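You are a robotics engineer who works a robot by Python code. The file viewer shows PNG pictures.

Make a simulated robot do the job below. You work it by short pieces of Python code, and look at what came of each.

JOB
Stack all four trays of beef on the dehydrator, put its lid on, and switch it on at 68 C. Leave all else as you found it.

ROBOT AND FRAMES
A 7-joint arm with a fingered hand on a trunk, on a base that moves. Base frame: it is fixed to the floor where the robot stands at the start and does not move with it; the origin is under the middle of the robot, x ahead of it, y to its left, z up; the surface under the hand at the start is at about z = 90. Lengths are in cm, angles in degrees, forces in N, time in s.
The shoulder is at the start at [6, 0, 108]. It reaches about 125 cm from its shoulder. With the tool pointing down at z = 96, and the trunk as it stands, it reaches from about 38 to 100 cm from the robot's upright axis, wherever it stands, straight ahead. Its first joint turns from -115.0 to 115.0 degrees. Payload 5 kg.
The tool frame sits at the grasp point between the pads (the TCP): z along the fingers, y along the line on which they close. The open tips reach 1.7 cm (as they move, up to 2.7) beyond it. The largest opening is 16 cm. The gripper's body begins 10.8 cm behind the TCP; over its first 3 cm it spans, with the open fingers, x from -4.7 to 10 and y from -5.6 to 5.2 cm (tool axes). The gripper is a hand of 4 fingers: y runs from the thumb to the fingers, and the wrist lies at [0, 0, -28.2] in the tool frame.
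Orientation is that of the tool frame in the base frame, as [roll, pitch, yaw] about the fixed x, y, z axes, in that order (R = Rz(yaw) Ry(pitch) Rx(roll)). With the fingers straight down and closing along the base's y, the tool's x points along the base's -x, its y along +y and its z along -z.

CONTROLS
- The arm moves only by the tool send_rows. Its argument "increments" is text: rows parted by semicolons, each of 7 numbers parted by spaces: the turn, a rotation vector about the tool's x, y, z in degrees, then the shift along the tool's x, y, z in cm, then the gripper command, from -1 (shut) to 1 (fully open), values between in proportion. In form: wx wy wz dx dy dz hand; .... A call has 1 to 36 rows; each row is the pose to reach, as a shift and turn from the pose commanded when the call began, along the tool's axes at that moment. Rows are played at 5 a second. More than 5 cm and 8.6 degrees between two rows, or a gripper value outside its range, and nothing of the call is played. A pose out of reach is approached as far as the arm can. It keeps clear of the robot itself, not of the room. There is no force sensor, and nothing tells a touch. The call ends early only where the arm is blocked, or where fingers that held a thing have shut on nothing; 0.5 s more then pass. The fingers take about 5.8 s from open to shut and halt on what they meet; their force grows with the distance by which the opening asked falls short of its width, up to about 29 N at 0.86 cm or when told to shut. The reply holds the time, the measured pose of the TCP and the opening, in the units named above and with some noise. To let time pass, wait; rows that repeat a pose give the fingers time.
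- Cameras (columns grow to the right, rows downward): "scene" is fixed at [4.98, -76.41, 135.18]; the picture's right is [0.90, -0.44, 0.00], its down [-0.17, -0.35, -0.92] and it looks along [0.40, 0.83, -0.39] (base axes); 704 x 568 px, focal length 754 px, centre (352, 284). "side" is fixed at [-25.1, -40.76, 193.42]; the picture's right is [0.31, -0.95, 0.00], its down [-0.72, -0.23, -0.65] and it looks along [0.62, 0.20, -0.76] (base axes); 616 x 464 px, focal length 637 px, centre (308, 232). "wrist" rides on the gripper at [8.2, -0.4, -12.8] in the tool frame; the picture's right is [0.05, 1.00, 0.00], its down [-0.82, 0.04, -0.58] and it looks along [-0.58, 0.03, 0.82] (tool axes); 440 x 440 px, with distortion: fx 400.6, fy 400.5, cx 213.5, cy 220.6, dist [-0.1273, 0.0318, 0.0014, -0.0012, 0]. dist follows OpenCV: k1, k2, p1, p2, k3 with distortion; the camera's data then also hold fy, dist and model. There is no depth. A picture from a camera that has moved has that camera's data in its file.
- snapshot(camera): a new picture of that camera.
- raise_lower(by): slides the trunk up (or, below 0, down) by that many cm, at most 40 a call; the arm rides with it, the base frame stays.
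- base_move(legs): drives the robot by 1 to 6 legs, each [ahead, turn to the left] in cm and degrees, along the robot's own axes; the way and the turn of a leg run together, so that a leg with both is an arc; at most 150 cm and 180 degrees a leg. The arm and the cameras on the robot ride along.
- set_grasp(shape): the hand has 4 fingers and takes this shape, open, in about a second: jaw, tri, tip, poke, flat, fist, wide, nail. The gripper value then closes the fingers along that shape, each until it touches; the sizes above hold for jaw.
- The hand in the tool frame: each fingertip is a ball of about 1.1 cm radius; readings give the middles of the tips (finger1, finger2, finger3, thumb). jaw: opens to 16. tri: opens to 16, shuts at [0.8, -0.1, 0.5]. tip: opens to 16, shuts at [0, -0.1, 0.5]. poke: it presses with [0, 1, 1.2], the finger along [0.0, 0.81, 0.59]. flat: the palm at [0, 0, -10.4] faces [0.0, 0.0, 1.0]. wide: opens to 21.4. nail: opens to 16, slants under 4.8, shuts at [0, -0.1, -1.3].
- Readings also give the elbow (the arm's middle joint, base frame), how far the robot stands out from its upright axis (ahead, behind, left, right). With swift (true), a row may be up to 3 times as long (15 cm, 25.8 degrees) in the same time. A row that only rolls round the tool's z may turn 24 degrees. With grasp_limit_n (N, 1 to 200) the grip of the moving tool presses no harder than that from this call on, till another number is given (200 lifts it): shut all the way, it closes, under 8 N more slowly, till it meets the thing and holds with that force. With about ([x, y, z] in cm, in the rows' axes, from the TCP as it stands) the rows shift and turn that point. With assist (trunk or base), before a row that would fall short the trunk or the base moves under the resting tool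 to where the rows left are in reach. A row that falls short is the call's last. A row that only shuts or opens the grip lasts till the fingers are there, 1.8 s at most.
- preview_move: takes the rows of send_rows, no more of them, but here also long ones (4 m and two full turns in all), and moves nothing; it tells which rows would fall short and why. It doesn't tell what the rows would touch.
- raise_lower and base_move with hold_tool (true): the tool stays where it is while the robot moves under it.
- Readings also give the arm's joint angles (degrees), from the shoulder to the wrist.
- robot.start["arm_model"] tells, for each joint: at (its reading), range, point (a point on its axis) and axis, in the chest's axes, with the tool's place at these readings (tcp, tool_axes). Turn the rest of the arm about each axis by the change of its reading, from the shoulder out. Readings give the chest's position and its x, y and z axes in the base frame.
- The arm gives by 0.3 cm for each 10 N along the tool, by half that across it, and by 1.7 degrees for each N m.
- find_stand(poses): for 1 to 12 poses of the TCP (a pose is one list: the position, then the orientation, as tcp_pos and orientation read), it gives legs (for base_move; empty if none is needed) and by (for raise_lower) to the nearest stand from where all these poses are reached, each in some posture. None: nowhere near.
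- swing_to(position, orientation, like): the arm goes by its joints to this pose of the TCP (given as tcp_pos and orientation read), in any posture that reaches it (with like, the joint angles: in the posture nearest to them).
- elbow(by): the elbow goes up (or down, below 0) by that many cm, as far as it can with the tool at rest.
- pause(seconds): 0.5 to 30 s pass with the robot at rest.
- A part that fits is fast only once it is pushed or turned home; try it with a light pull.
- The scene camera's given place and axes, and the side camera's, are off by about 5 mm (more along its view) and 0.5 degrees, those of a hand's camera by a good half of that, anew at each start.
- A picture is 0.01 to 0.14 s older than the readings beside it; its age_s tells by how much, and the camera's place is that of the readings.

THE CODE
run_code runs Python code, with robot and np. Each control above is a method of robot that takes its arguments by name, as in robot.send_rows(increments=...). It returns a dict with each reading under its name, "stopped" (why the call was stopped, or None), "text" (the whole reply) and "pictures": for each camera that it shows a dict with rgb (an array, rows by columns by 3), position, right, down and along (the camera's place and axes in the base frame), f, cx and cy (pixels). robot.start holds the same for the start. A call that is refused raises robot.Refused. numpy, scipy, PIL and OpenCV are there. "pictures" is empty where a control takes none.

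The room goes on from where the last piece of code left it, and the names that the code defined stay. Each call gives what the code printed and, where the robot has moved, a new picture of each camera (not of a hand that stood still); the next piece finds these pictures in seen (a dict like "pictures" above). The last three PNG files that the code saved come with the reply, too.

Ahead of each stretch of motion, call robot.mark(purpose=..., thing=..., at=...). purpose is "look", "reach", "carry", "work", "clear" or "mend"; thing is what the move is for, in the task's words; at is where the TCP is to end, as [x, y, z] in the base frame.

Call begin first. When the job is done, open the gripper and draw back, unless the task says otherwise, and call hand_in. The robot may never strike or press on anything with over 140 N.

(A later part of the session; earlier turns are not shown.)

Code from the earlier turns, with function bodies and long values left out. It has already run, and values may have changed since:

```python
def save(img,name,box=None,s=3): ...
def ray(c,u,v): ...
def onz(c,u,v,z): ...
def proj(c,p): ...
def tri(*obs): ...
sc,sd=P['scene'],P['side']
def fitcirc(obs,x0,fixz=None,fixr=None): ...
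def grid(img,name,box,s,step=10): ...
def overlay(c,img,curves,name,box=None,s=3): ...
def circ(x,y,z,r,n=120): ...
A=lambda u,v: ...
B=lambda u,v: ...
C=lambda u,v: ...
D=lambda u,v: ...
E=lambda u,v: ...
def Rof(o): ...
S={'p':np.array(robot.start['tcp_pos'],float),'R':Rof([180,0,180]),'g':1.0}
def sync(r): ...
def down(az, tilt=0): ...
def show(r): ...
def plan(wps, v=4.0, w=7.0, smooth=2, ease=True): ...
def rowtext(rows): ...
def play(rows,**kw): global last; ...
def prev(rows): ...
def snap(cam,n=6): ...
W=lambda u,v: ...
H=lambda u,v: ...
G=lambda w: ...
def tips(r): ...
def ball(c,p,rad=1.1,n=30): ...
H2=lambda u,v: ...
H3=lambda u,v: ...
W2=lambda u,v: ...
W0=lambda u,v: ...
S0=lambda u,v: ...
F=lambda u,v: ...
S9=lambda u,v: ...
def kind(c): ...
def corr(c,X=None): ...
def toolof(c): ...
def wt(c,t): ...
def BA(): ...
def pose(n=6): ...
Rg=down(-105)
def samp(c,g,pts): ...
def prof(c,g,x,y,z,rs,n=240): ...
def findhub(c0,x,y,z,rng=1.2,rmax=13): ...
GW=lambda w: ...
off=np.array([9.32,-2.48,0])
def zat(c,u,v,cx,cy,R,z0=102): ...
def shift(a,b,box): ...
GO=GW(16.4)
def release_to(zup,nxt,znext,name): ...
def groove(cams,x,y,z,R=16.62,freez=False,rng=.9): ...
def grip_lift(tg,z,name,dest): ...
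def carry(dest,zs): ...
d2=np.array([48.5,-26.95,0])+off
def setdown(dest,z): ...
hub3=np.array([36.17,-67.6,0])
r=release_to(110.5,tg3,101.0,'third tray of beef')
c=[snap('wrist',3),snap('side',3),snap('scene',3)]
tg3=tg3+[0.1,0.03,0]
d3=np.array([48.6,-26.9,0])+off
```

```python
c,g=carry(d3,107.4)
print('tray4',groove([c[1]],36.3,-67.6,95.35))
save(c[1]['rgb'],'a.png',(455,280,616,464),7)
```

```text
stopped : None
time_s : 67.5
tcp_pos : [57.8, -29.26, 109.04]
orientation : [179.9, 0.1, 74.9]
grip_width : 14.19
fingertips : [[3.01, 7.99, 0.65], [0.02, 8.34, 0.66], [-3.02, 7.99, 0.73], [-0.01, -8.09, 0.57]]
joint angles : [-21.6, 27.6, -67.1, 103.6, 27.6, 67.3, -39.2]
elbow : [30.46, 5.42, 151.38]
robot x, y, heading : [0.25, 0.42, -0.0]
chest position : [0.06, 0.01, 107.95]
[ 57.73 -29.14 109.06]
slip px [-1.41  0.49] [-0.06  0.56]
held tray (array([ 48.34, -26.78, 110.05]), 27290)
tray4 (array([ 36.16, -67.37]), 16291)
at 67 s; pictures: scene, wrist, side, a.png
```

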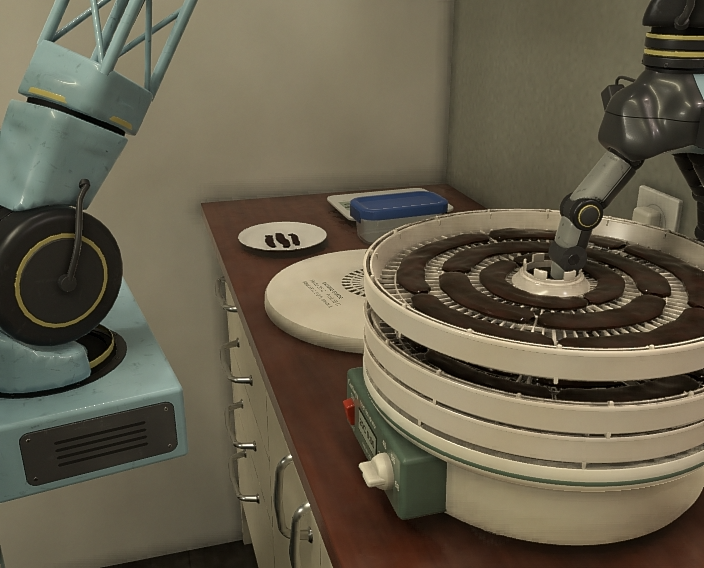

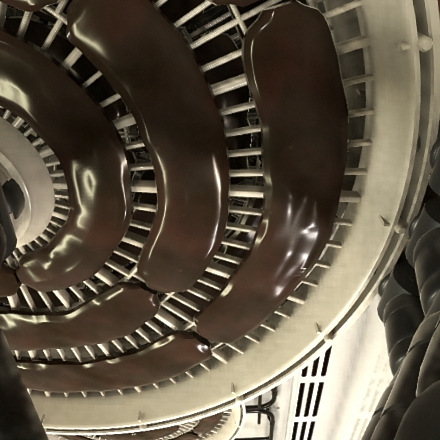

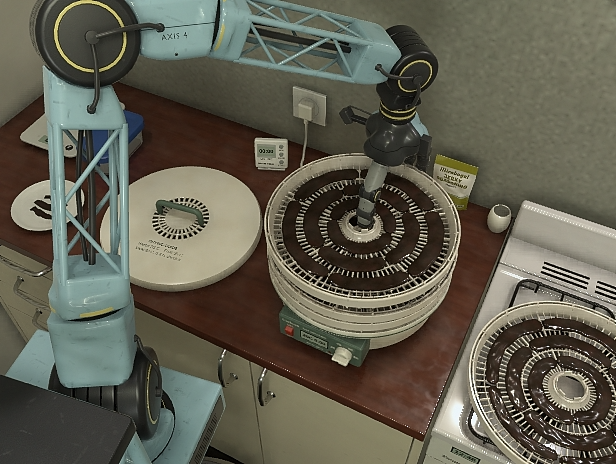

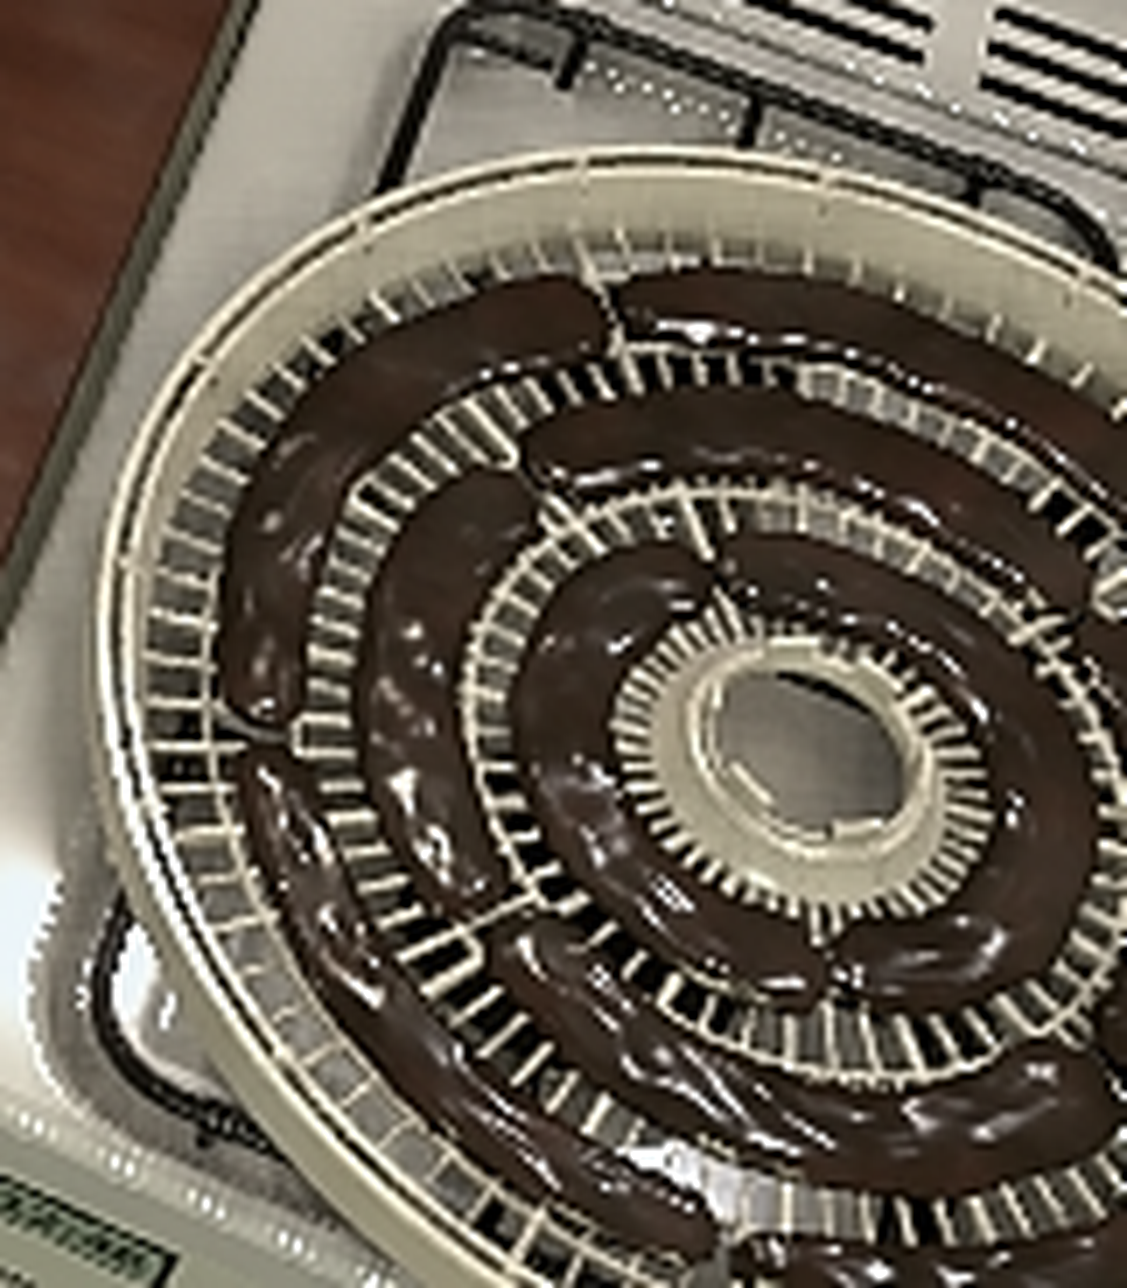

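```python
c=setdown(d3+[0.1,-0.18,0],107.35)
```

```text
cmd 107.35 tcp [ 57.79 -29.17 107.39] [-179.8, 0.2, 75.0]
tray (array([ 48.43, -26.88, 108.52]), 32932)
at 69 s; pictures: scene, wrist, side, a.png
```

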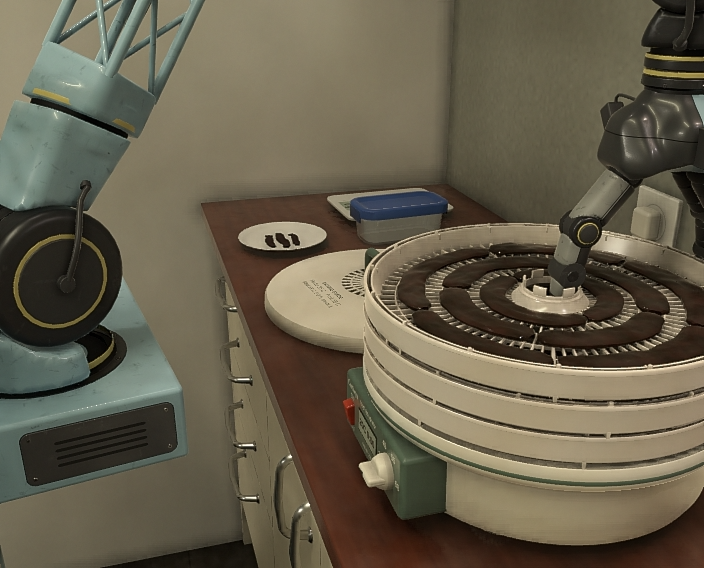

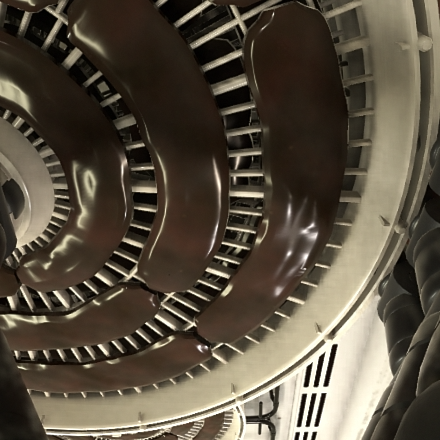

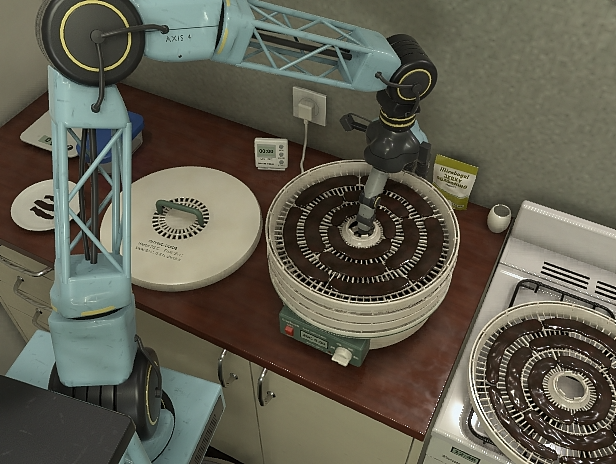

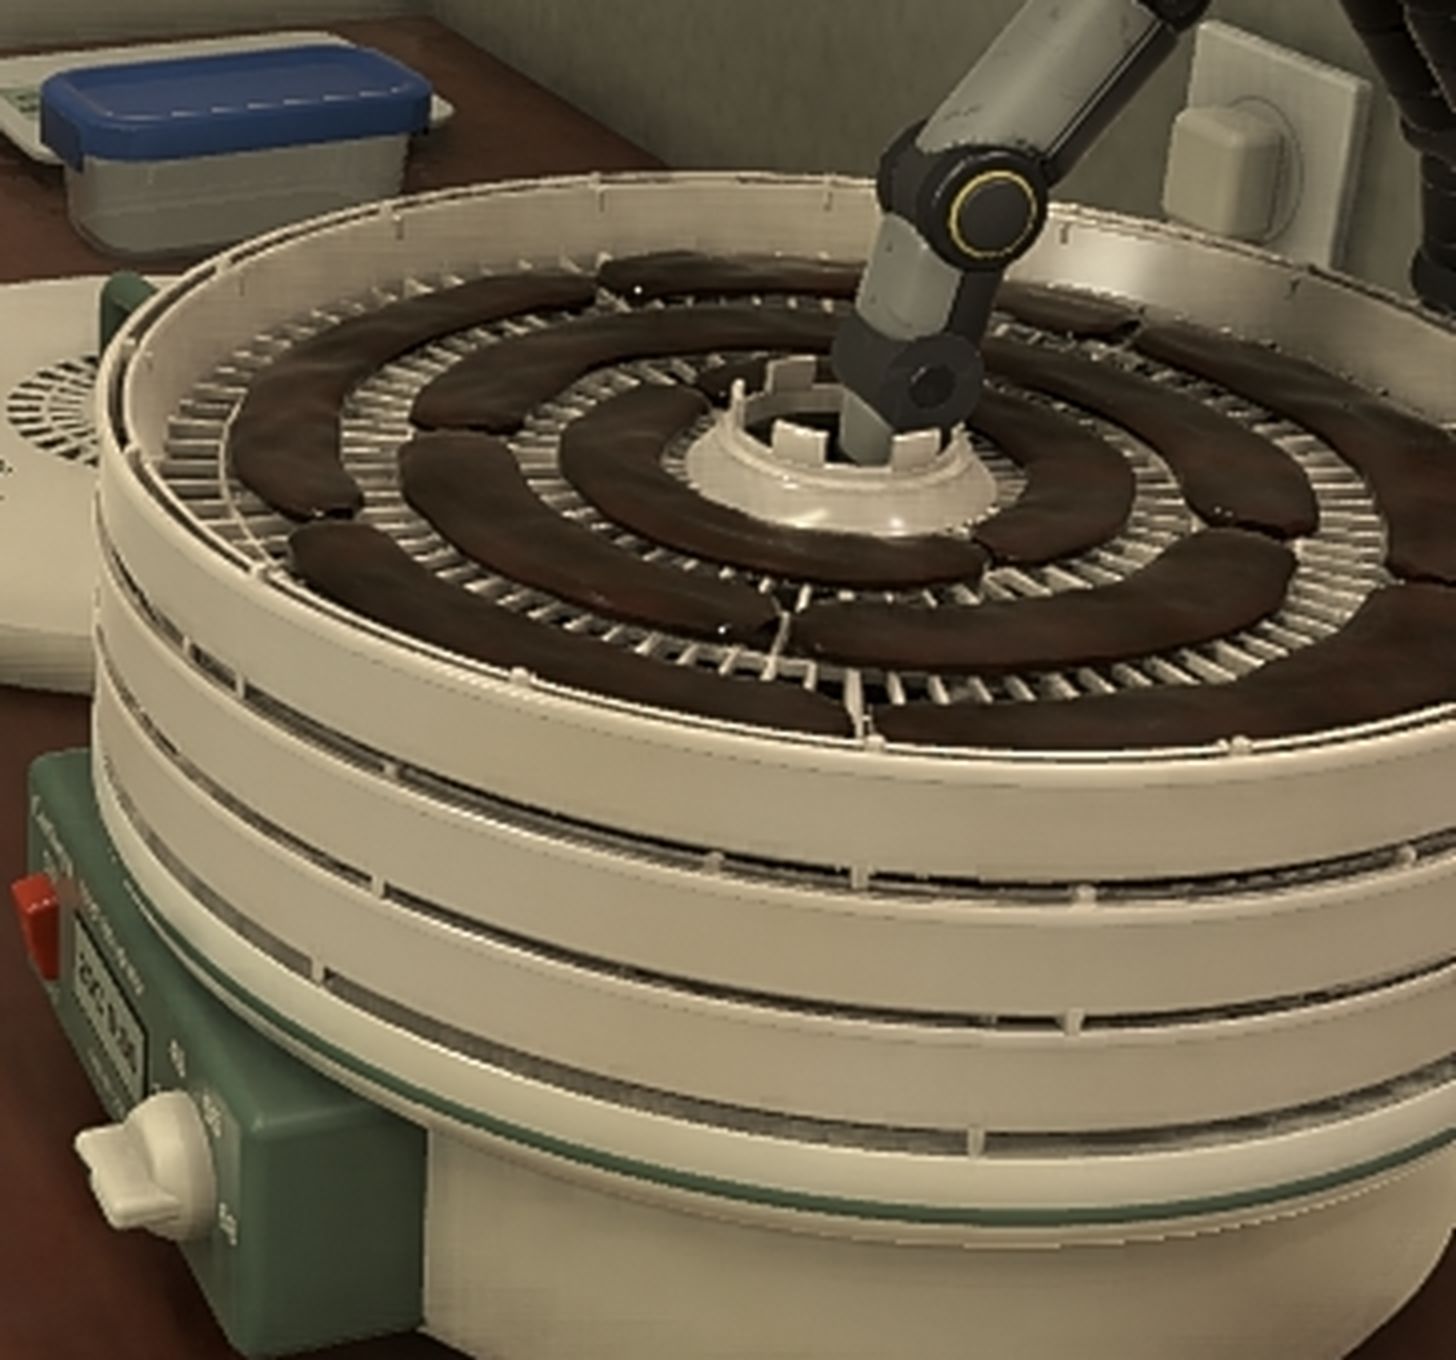

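```python
hub4=np.array([36.2,-67.45,0]);tg4=hub4+off
r=release_to(113,tg4,98.4,'fourth tray of beef');show(r);print(pose())
c=[snap('wrist',3),snap('side',3),snap('scene',3)]
print('tray3 now',groove(c[1:],48.5,-27,108.5,freez=True))
print('tray4',groove(c[:1],36.2,-67.6,95.35),groove(c[:2],36.2,-67.6,95.35,freez=True))
save(c[0]['rgb'],'a.png',None,2.5)
```

```text
opened 16.31 [[3.03, 9.29, 0.51], [-0.01, 9.35, 0.48], [-3.03, 9.17, 0.47], [0.03, -9.54, 0.3]]
stopped : None
time_s : 74.2
tcp_pos : [45.51, -69.73, 98.42]
orientation : [-180.0, 0.0, 74.9]
grip_width : 16.32
fingertips : [[3.03, 9.29, 0.51], [-0.01, 9.35, 0.48], [-3.03, 9.17, 0.47], [0.03, -9.54, 0.3]]
joint angles : [32.9, 51.9, -51.9, 73.1, 40.4, 73.4, -69.7]
elbow : [38.6, -24.95, 136.74]
robot x, y, heading : [0.25, 0.42, -0.0]
chest position : [0.04, 0.02, 107.92]
[ 45.53 -69.67  98.39]
tray3 now (array([ 48.43, -26.91, 108.53]), 29374)
tray4 (array([ 36.31, -67.36]), 14204) (array([ 36.22, -67.39,  95.32]), 26394)
at 74 s; pictures: scene, wrist, side, a.png
```

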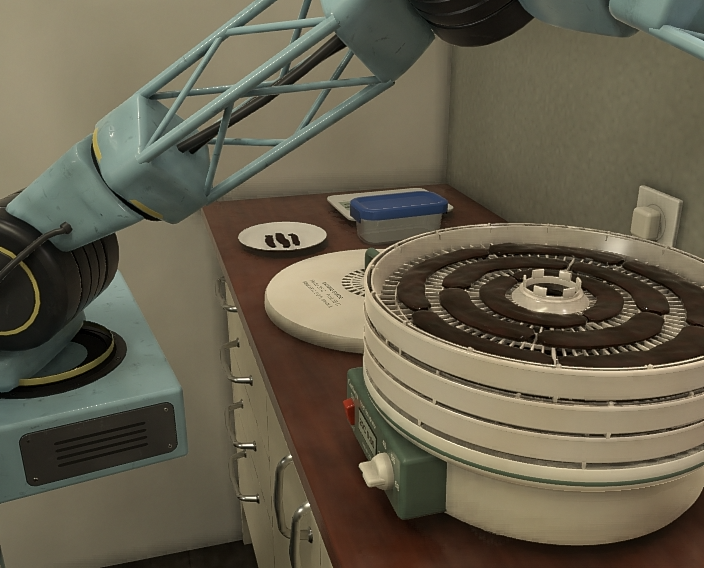

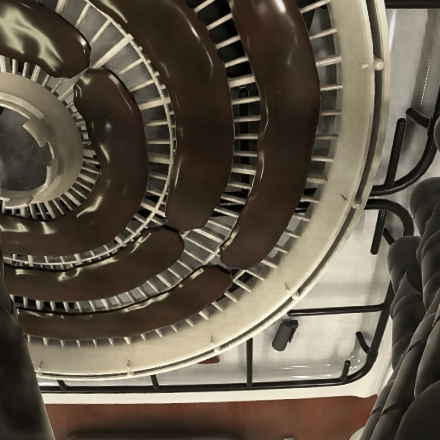

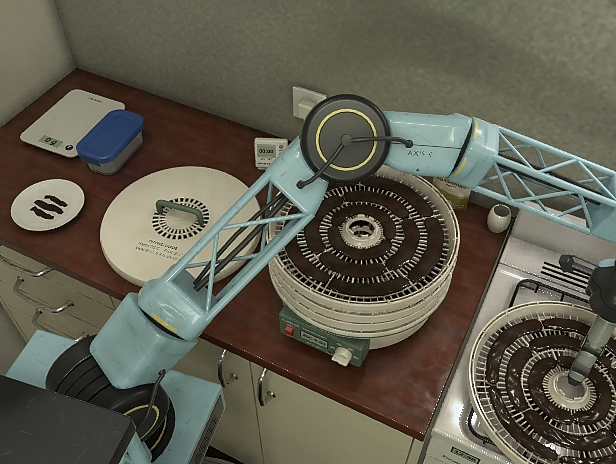

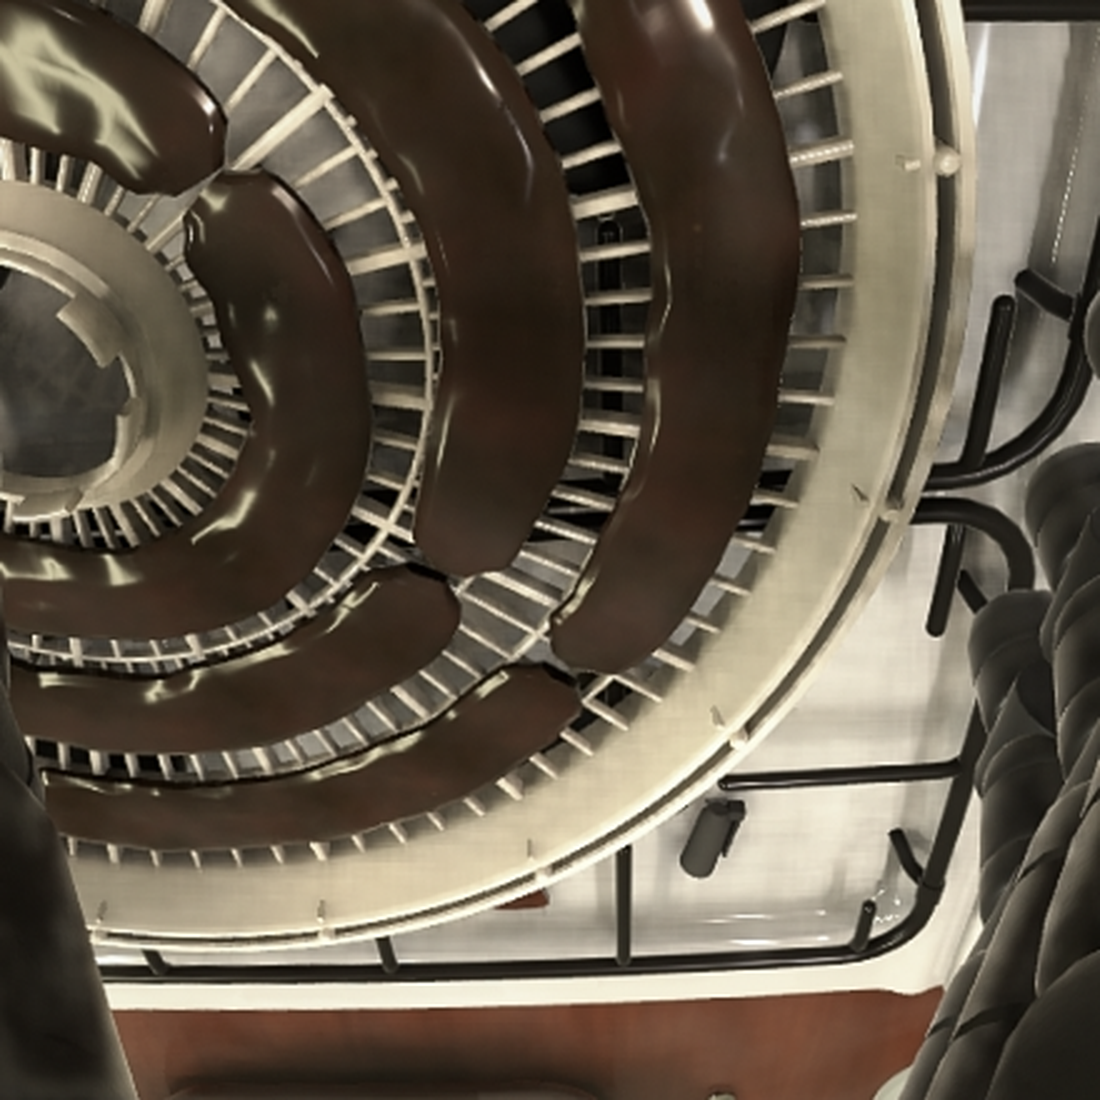

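```python
d4=np.array([48.65,-26.98,0])+off
wa,wb=grip_lift(tg4,94.5,'fourth tray of beef',d4+[0,0,110.3])
```

```text
14.6 [[2.98, 8.16, 0.79], [0.12, 8.64, 0.84], [-3.05, 8.24, 0.61], [0.01, -8.05, 0.54]] [ 45.31 -69.65  94.61]
stopped : None
time_s : 78.4
tcp_pos : [45.25, -69.74, 97.11]
orientation : [179.6, 0.0, 74.9]
grip_width : 14.57
fingertips : [[2.98, 8.16, 0.79], [0.12, 8.64, 0.84], [-3.05, 8.24, 0.61], [-0.02, -8.11, 0.53]]
joint angles : [32.9, 52.3, -51.6, 74.2, 41.0, 71.9, -70.3]
elbow : [38.77, -25.22, 136.24]
robot x, y, heading : [0.25, 0.42, -0.0]
chest position : [0.04, -0.03, 107.93]
[ 45.39 -69.6   97.12]
slip px [ 0.67 -0.47] [ 0.07 -0.45]
at 78 s; pictures: scene, wrist, side
```

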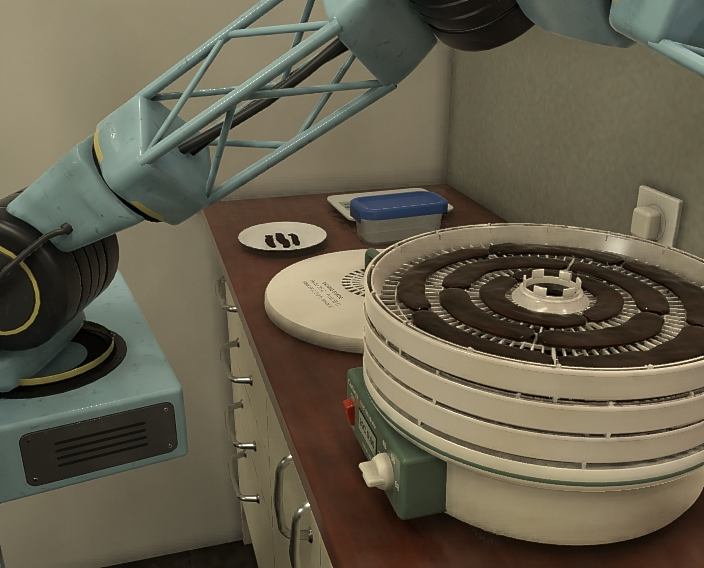

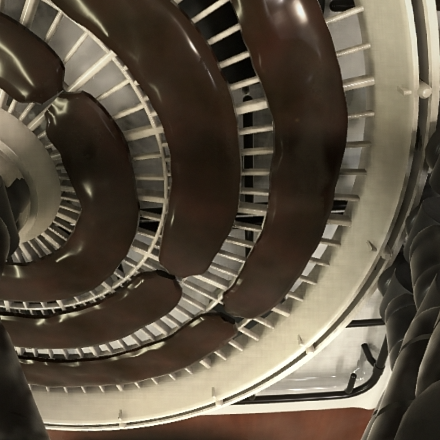

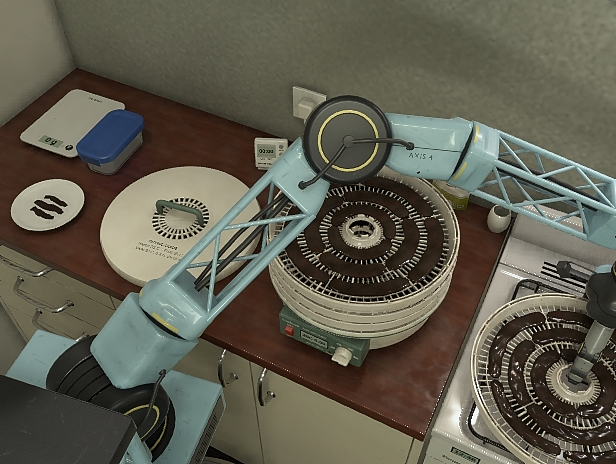

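```python
c,g=carry(d4,110.45)
save(c[1]['rgb'],'a.png',(90,150,280,300),7)
```

```text
stopped : None
time_s : 84.3
tcp_pos : [57.89, -29.17, 112.09]
orientation : [179.8, 0.1, 74.9]
grip_width : 14.61
fingertips : [[2.98, 8.16, 0.79], [0.12, 8.64, 0.84], [-3.05, 8.24, 0.61], [-0.02, -8.11, 0.53]]
joint angles : [-22.2, 25.9, -67.8, 101.3, 25.6, 70.1, -37.5]
elbow : [29.07, 5.26, 151.94]
robot x, y, heading : [0.25, 0.42, -0.0]
chest position : [0.05, 0.02, 107.92]
[ 57.84 -29.1  112.05]
slip px [-0.43 -0.25] [-0.9   1.02]
held tray (array([ 48.33, -26.92, 112.99]), 21603)
at 84 s; pictures: scene, wrist, side, a.png
```

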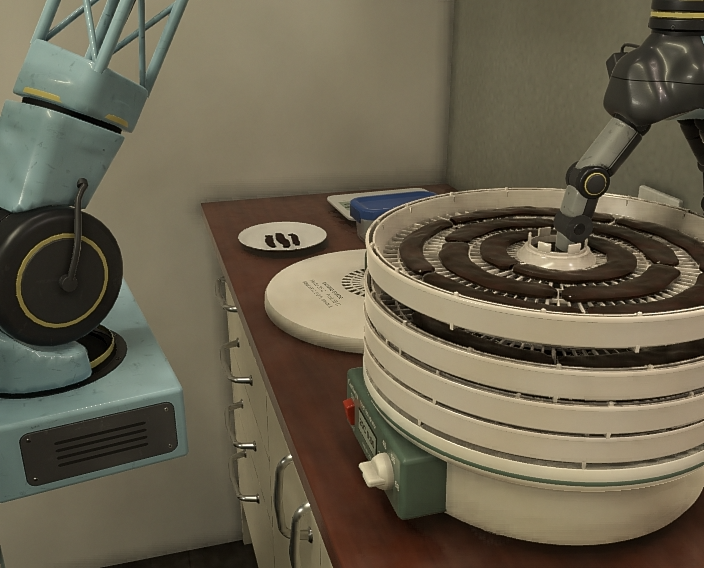

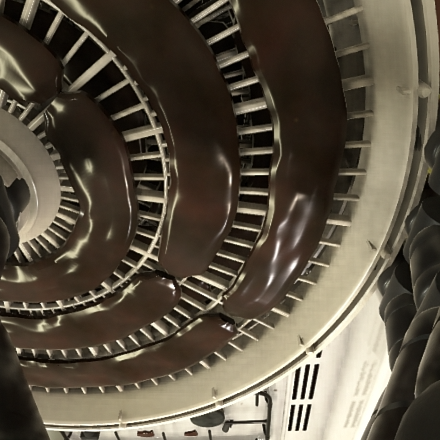

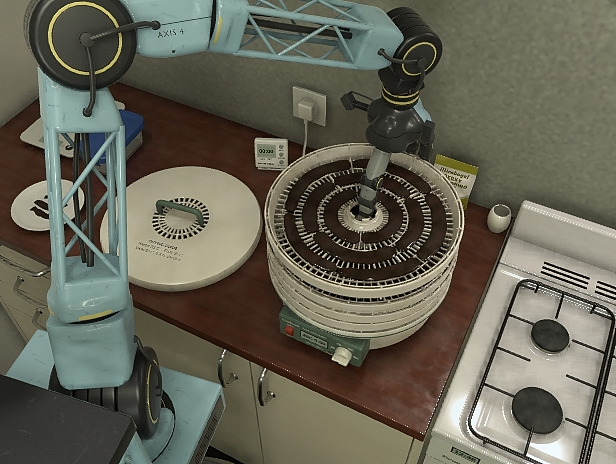

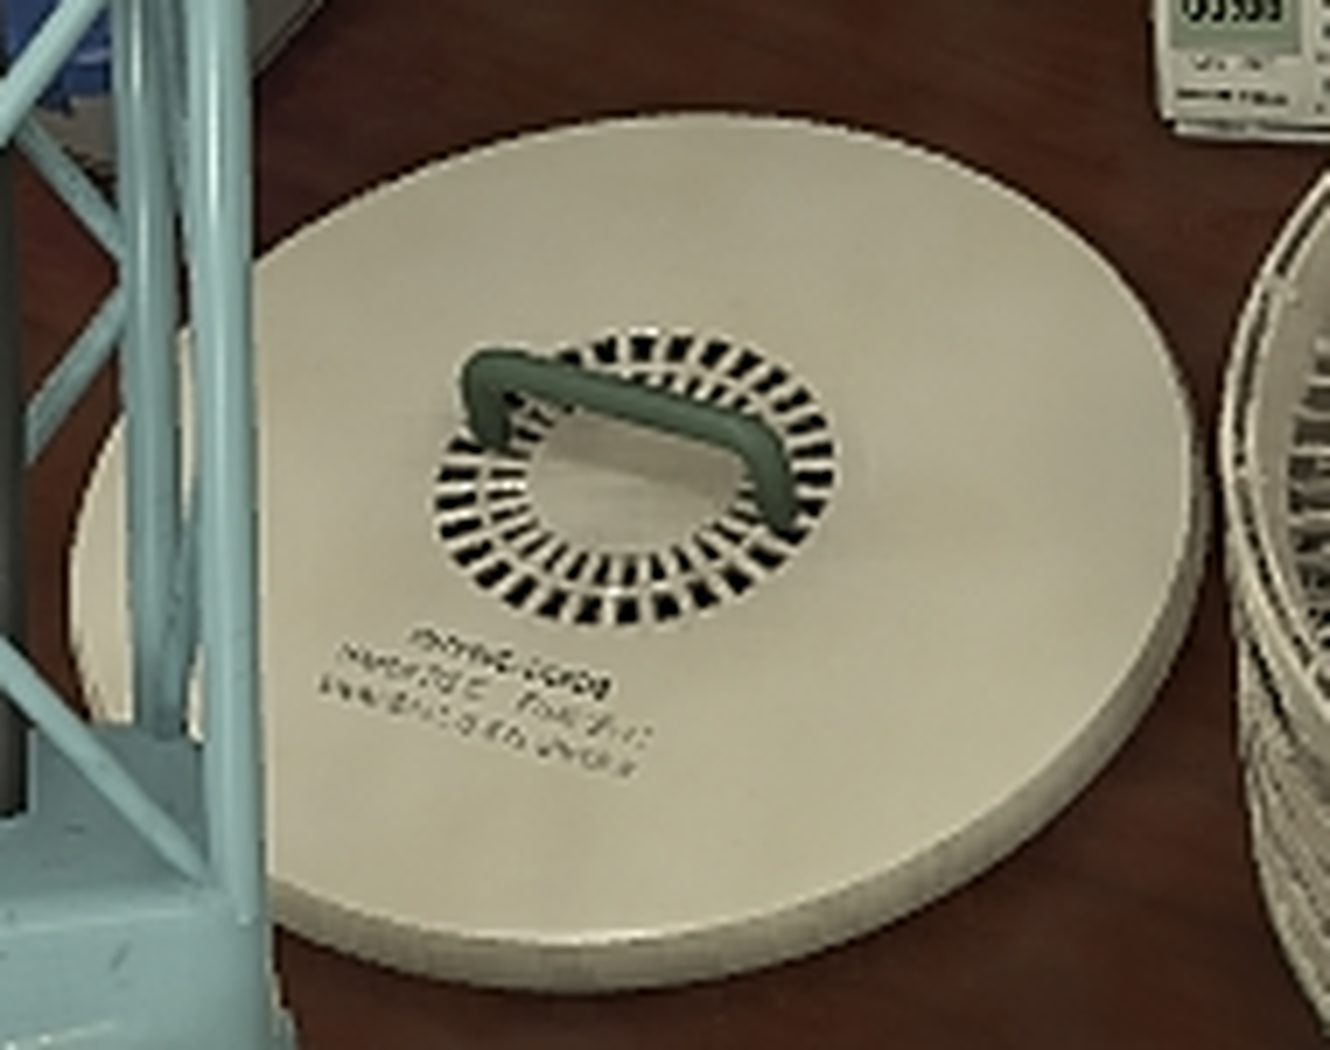

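```python
sdl=c[1];wl=c[0]
c=setdown(d4+[0.08,0,0],110.15)
csd=corr(sdl);csc=corr(sc)
L=lambda u,v:(csd,90+u/7-.5,150+v/7-.5)
Cc=lambda u,v:(csc,)+C(u,v)[1:]
f1=tri(L(492,438),Cc(596,204));f2=tri(L(778,520),Cc(742,330));print('feet',f1,f2)
print('vent centre',tri(L(634,478),Cc(665,262)))
o=[L(*p) for p in [(650,332),(835,470),(780,562),(625,625),(480,582),(437,500),(770,365)]]+[Cc(*p) for p in [(458,262),(873,268),(660,343),(520,322),(810,325),(800,205),(530,208)]]
print('vent',fitcirc(o,[53,13,92,5]))
o=[L(*p) for p in [(700,112),(450,163),(1000,195),(1190,480),(1100,700),(900,862),(600,938),(300,880),(75,570)]]+[Cc(*p) for p in [(660,93),(350,122),(150,215),(85,320),(250,465),(560,543),(1000,135),(1200,237)]]
print('edge',fitcirc(o,[53,13,92,17]))
m=(f1[0]+f2[0])/2;ax=(f1[0]-f2[0]);ax[2]=0;ax/=np.linalg.norm(ax);nrm=np.array([ax[1],-ax[0],0]);print(m,np.degrees(np.arctan2(ax[1],ax[0])))
def onplane(c,u,v,p,n):
    o,d=ray(c,u,v);return o+d*((p-o)@n)/(d@n)
print([onplane(*q,m,nrm) for q in [L(540,376),L(620,398),L(720,425),Cc(665,148)]])
print('skirt bottom',zat(sc,*C(400,596)[1:],m[0],m[1],17.1,90),zat(sdl,*L(600,993)[1:],m[0],m[1],17.1,90))
save(wl['rgb'],'b.png',(60,380,300,440),6)
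```

```text
cmd 110.15 tcp [ 57.84 -29.3  110.46] [-179.8, 0.0, 74.9]
tray (array([ 48.41, -26.96, 111.53]), 22143)
feet (array([52.55, 17.77, 92.9 ]), [0.0, 0.0]) (array([52.36,  8.23, 92.56]), [0.04, 0.04])
vent centre (array([52.38, 12.95, 92.85]), [0.02, 0.02])
vent (array([52.52, 13.  , 92.8 ,  5.98]), array([ 0.09,  0.09, -0.07, -0.05, -0.13, -0.06, -0.11,  0.17, -0.07,
       -0.08,  0.23, -0.03,  0.13, -0.14]))
edge (array([52.44, 12.96, 92.04, 16.73]), array([ 0.19, -0.13, -0.3 ,  0.08, -0.05,  0.07, -0.03, -0.2 ,  0.09,
       -0.13,  0.17, -0.18,  0.18, -0.12,  0.2 ,  0.2 , -0.04]))
[52.45 13.   92.73] 88.82585125984714
[array([52.5 , 15.47, 96.45]), array([52.45, 12.83, 96.41]), array([52.38,  9.55, 96.38]), array([52.46, 13.26, 96.26])]
skirt bottom 89.9030430240069 89.9388267309979
at 86 s; pictures: scene, wrist, side, a.png, b.png
```

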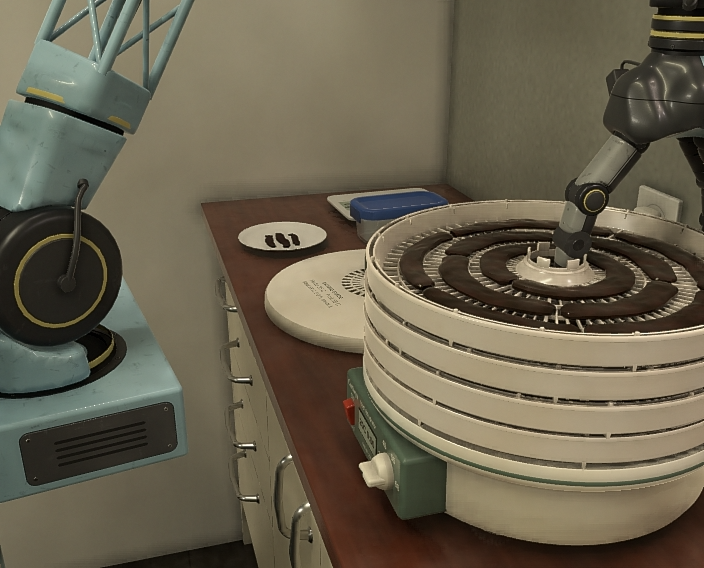

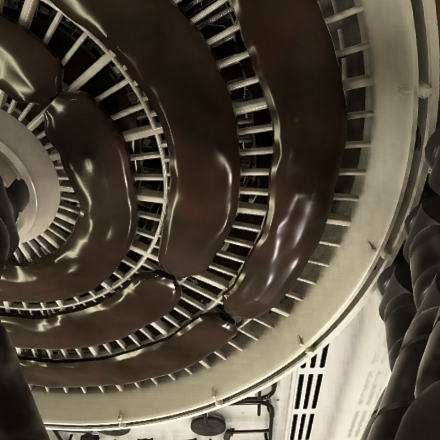

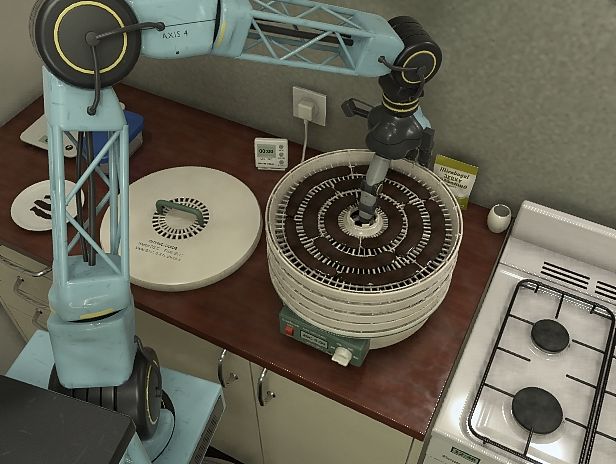

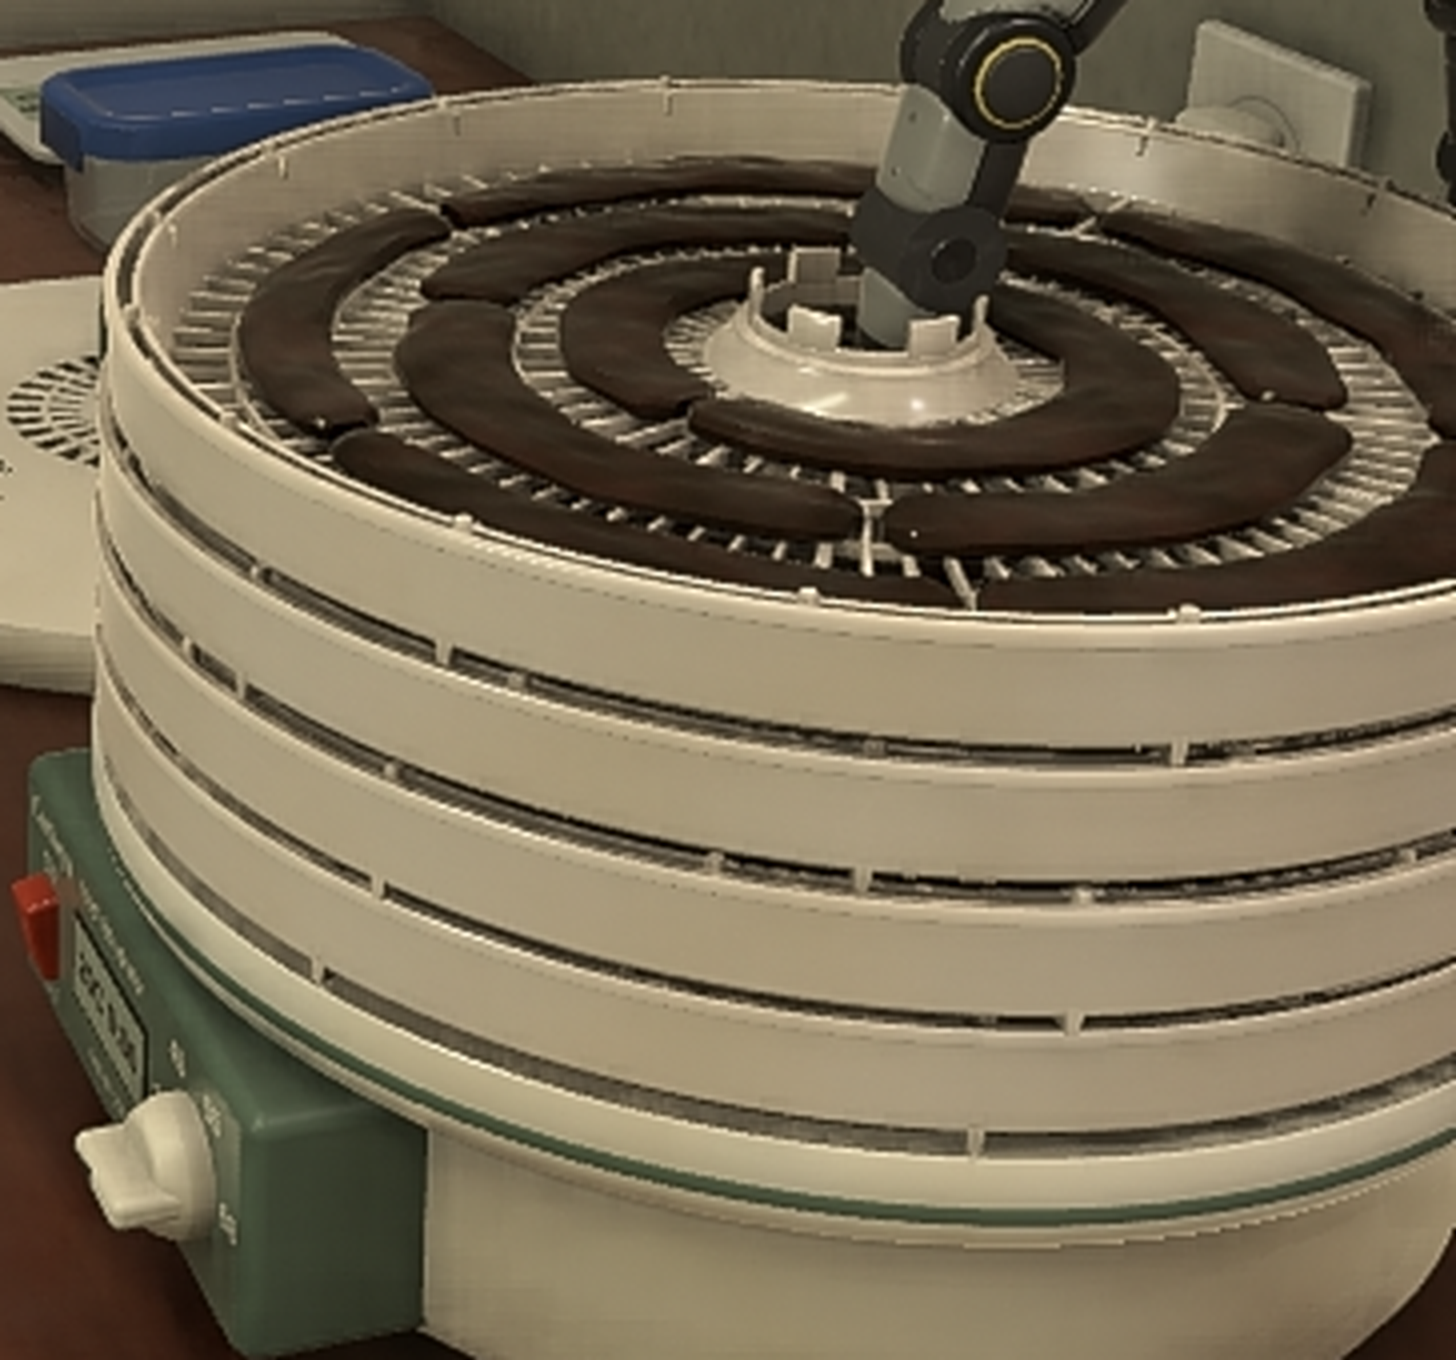

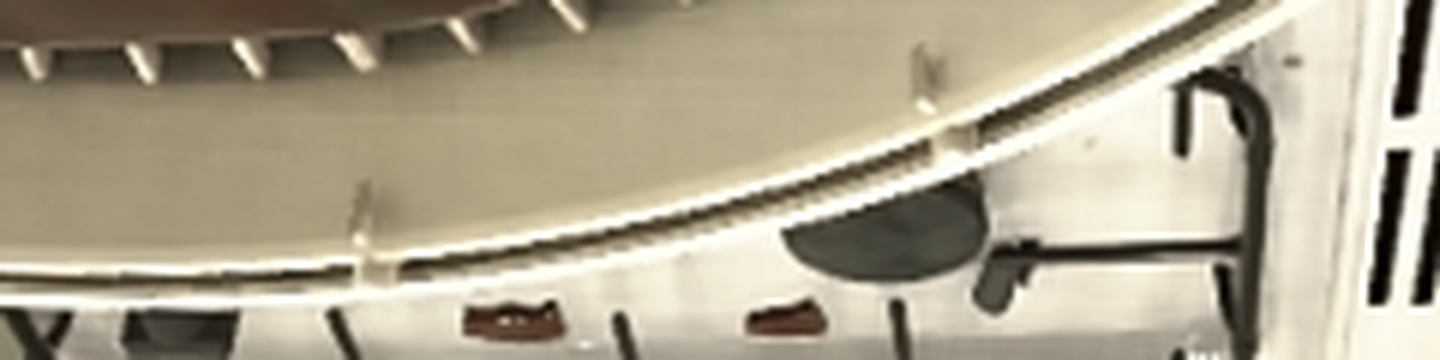

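```python
p=S['p'].copy();p[2]=0
robot.mark(purpose='clear',thing='fourth tray of beef',at=[p[0],p[1],116])
play([(S['p'],Rg,GO),(S['p'],Rg,GO)]);print(last['grip_width'])
Rl=down(-91.2);lid=np.array([52.45,13.0,0])+[0.12,-0.25,0]
robot.mark(purpose='reach',thing='dehydrator lid',at=[52.45,13,96.3])
rows=plan([(p+[0,0,115],Rg,GO,1.6),(p+[0,3,116.5],None,GO,3),([53.5,0,116],Rl,GW(10.5),4.2),(lid+[0,-1,108],Rl,GW(7),4),(lid+[0,0,100.5],Rl,GW(4.5),2)],smooth=2)
prev(rows)
r=play(rows);show(r);print(pose())
c=[snap('wrist',3),snap('side',4),snap('scene',4)]
print('tray4 now',groove(c[1:],48.5,-27,111.25,freez=True),groove(c[1:2],48.5,-27,111.25))
overlay(corr(c[0]),c[0]['rgb'],[circ(52.45,13,92.8,5.98),np.array([m*[1,1,0]+ax*t+[0,0,96.4] for t in (-3,0,3)])],'a.png',None,2.5)
overlay(corr(c[2]),c[2]['rgb'],[circ(48.42,-26.95,111.25,16.62)],'b.png',(340,180,704,520),4)
```

```text
16.28
every row is in reach
fingertips at the last pose, as now bent (base frame): [[61.7, 15.7, 100.0], [61.7, 12.7, 100.0], [61.6, 9.7, 99.9], [43.0, 13.1, 100.2]]
stopped : None
time_s : 93.2
tcp_pos : [52.3, 12.93, 100.48]
orientation : [-180.0, 0.1, 88.6]
grip_width : 4.7
fingertips : [[2.92, 3.35, 0.67], [0.03, 3.36, 0.53], [-3.03, 3.46, 0.63], [-0.01, -3.38, 0.36]]
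joint angles : [-30.9, 8.6, -16.3, 124.4, 3.1, 47.4, 14.1]
elbow : [16.38, 4.77, 156.95]
robot x, y, heading : [0.25, 0.42, -0.0]
chest position : [0.04, 0.03, 107.92]
[ 52.38  13.12 100.38]
tray4 now (array([ 48.58, -26.92, 111.24]), 35113) (array([ 48.6 , -26.92]), 23768)
at 93 s; pictures: scene, wrist, side, a.png, b.png
```

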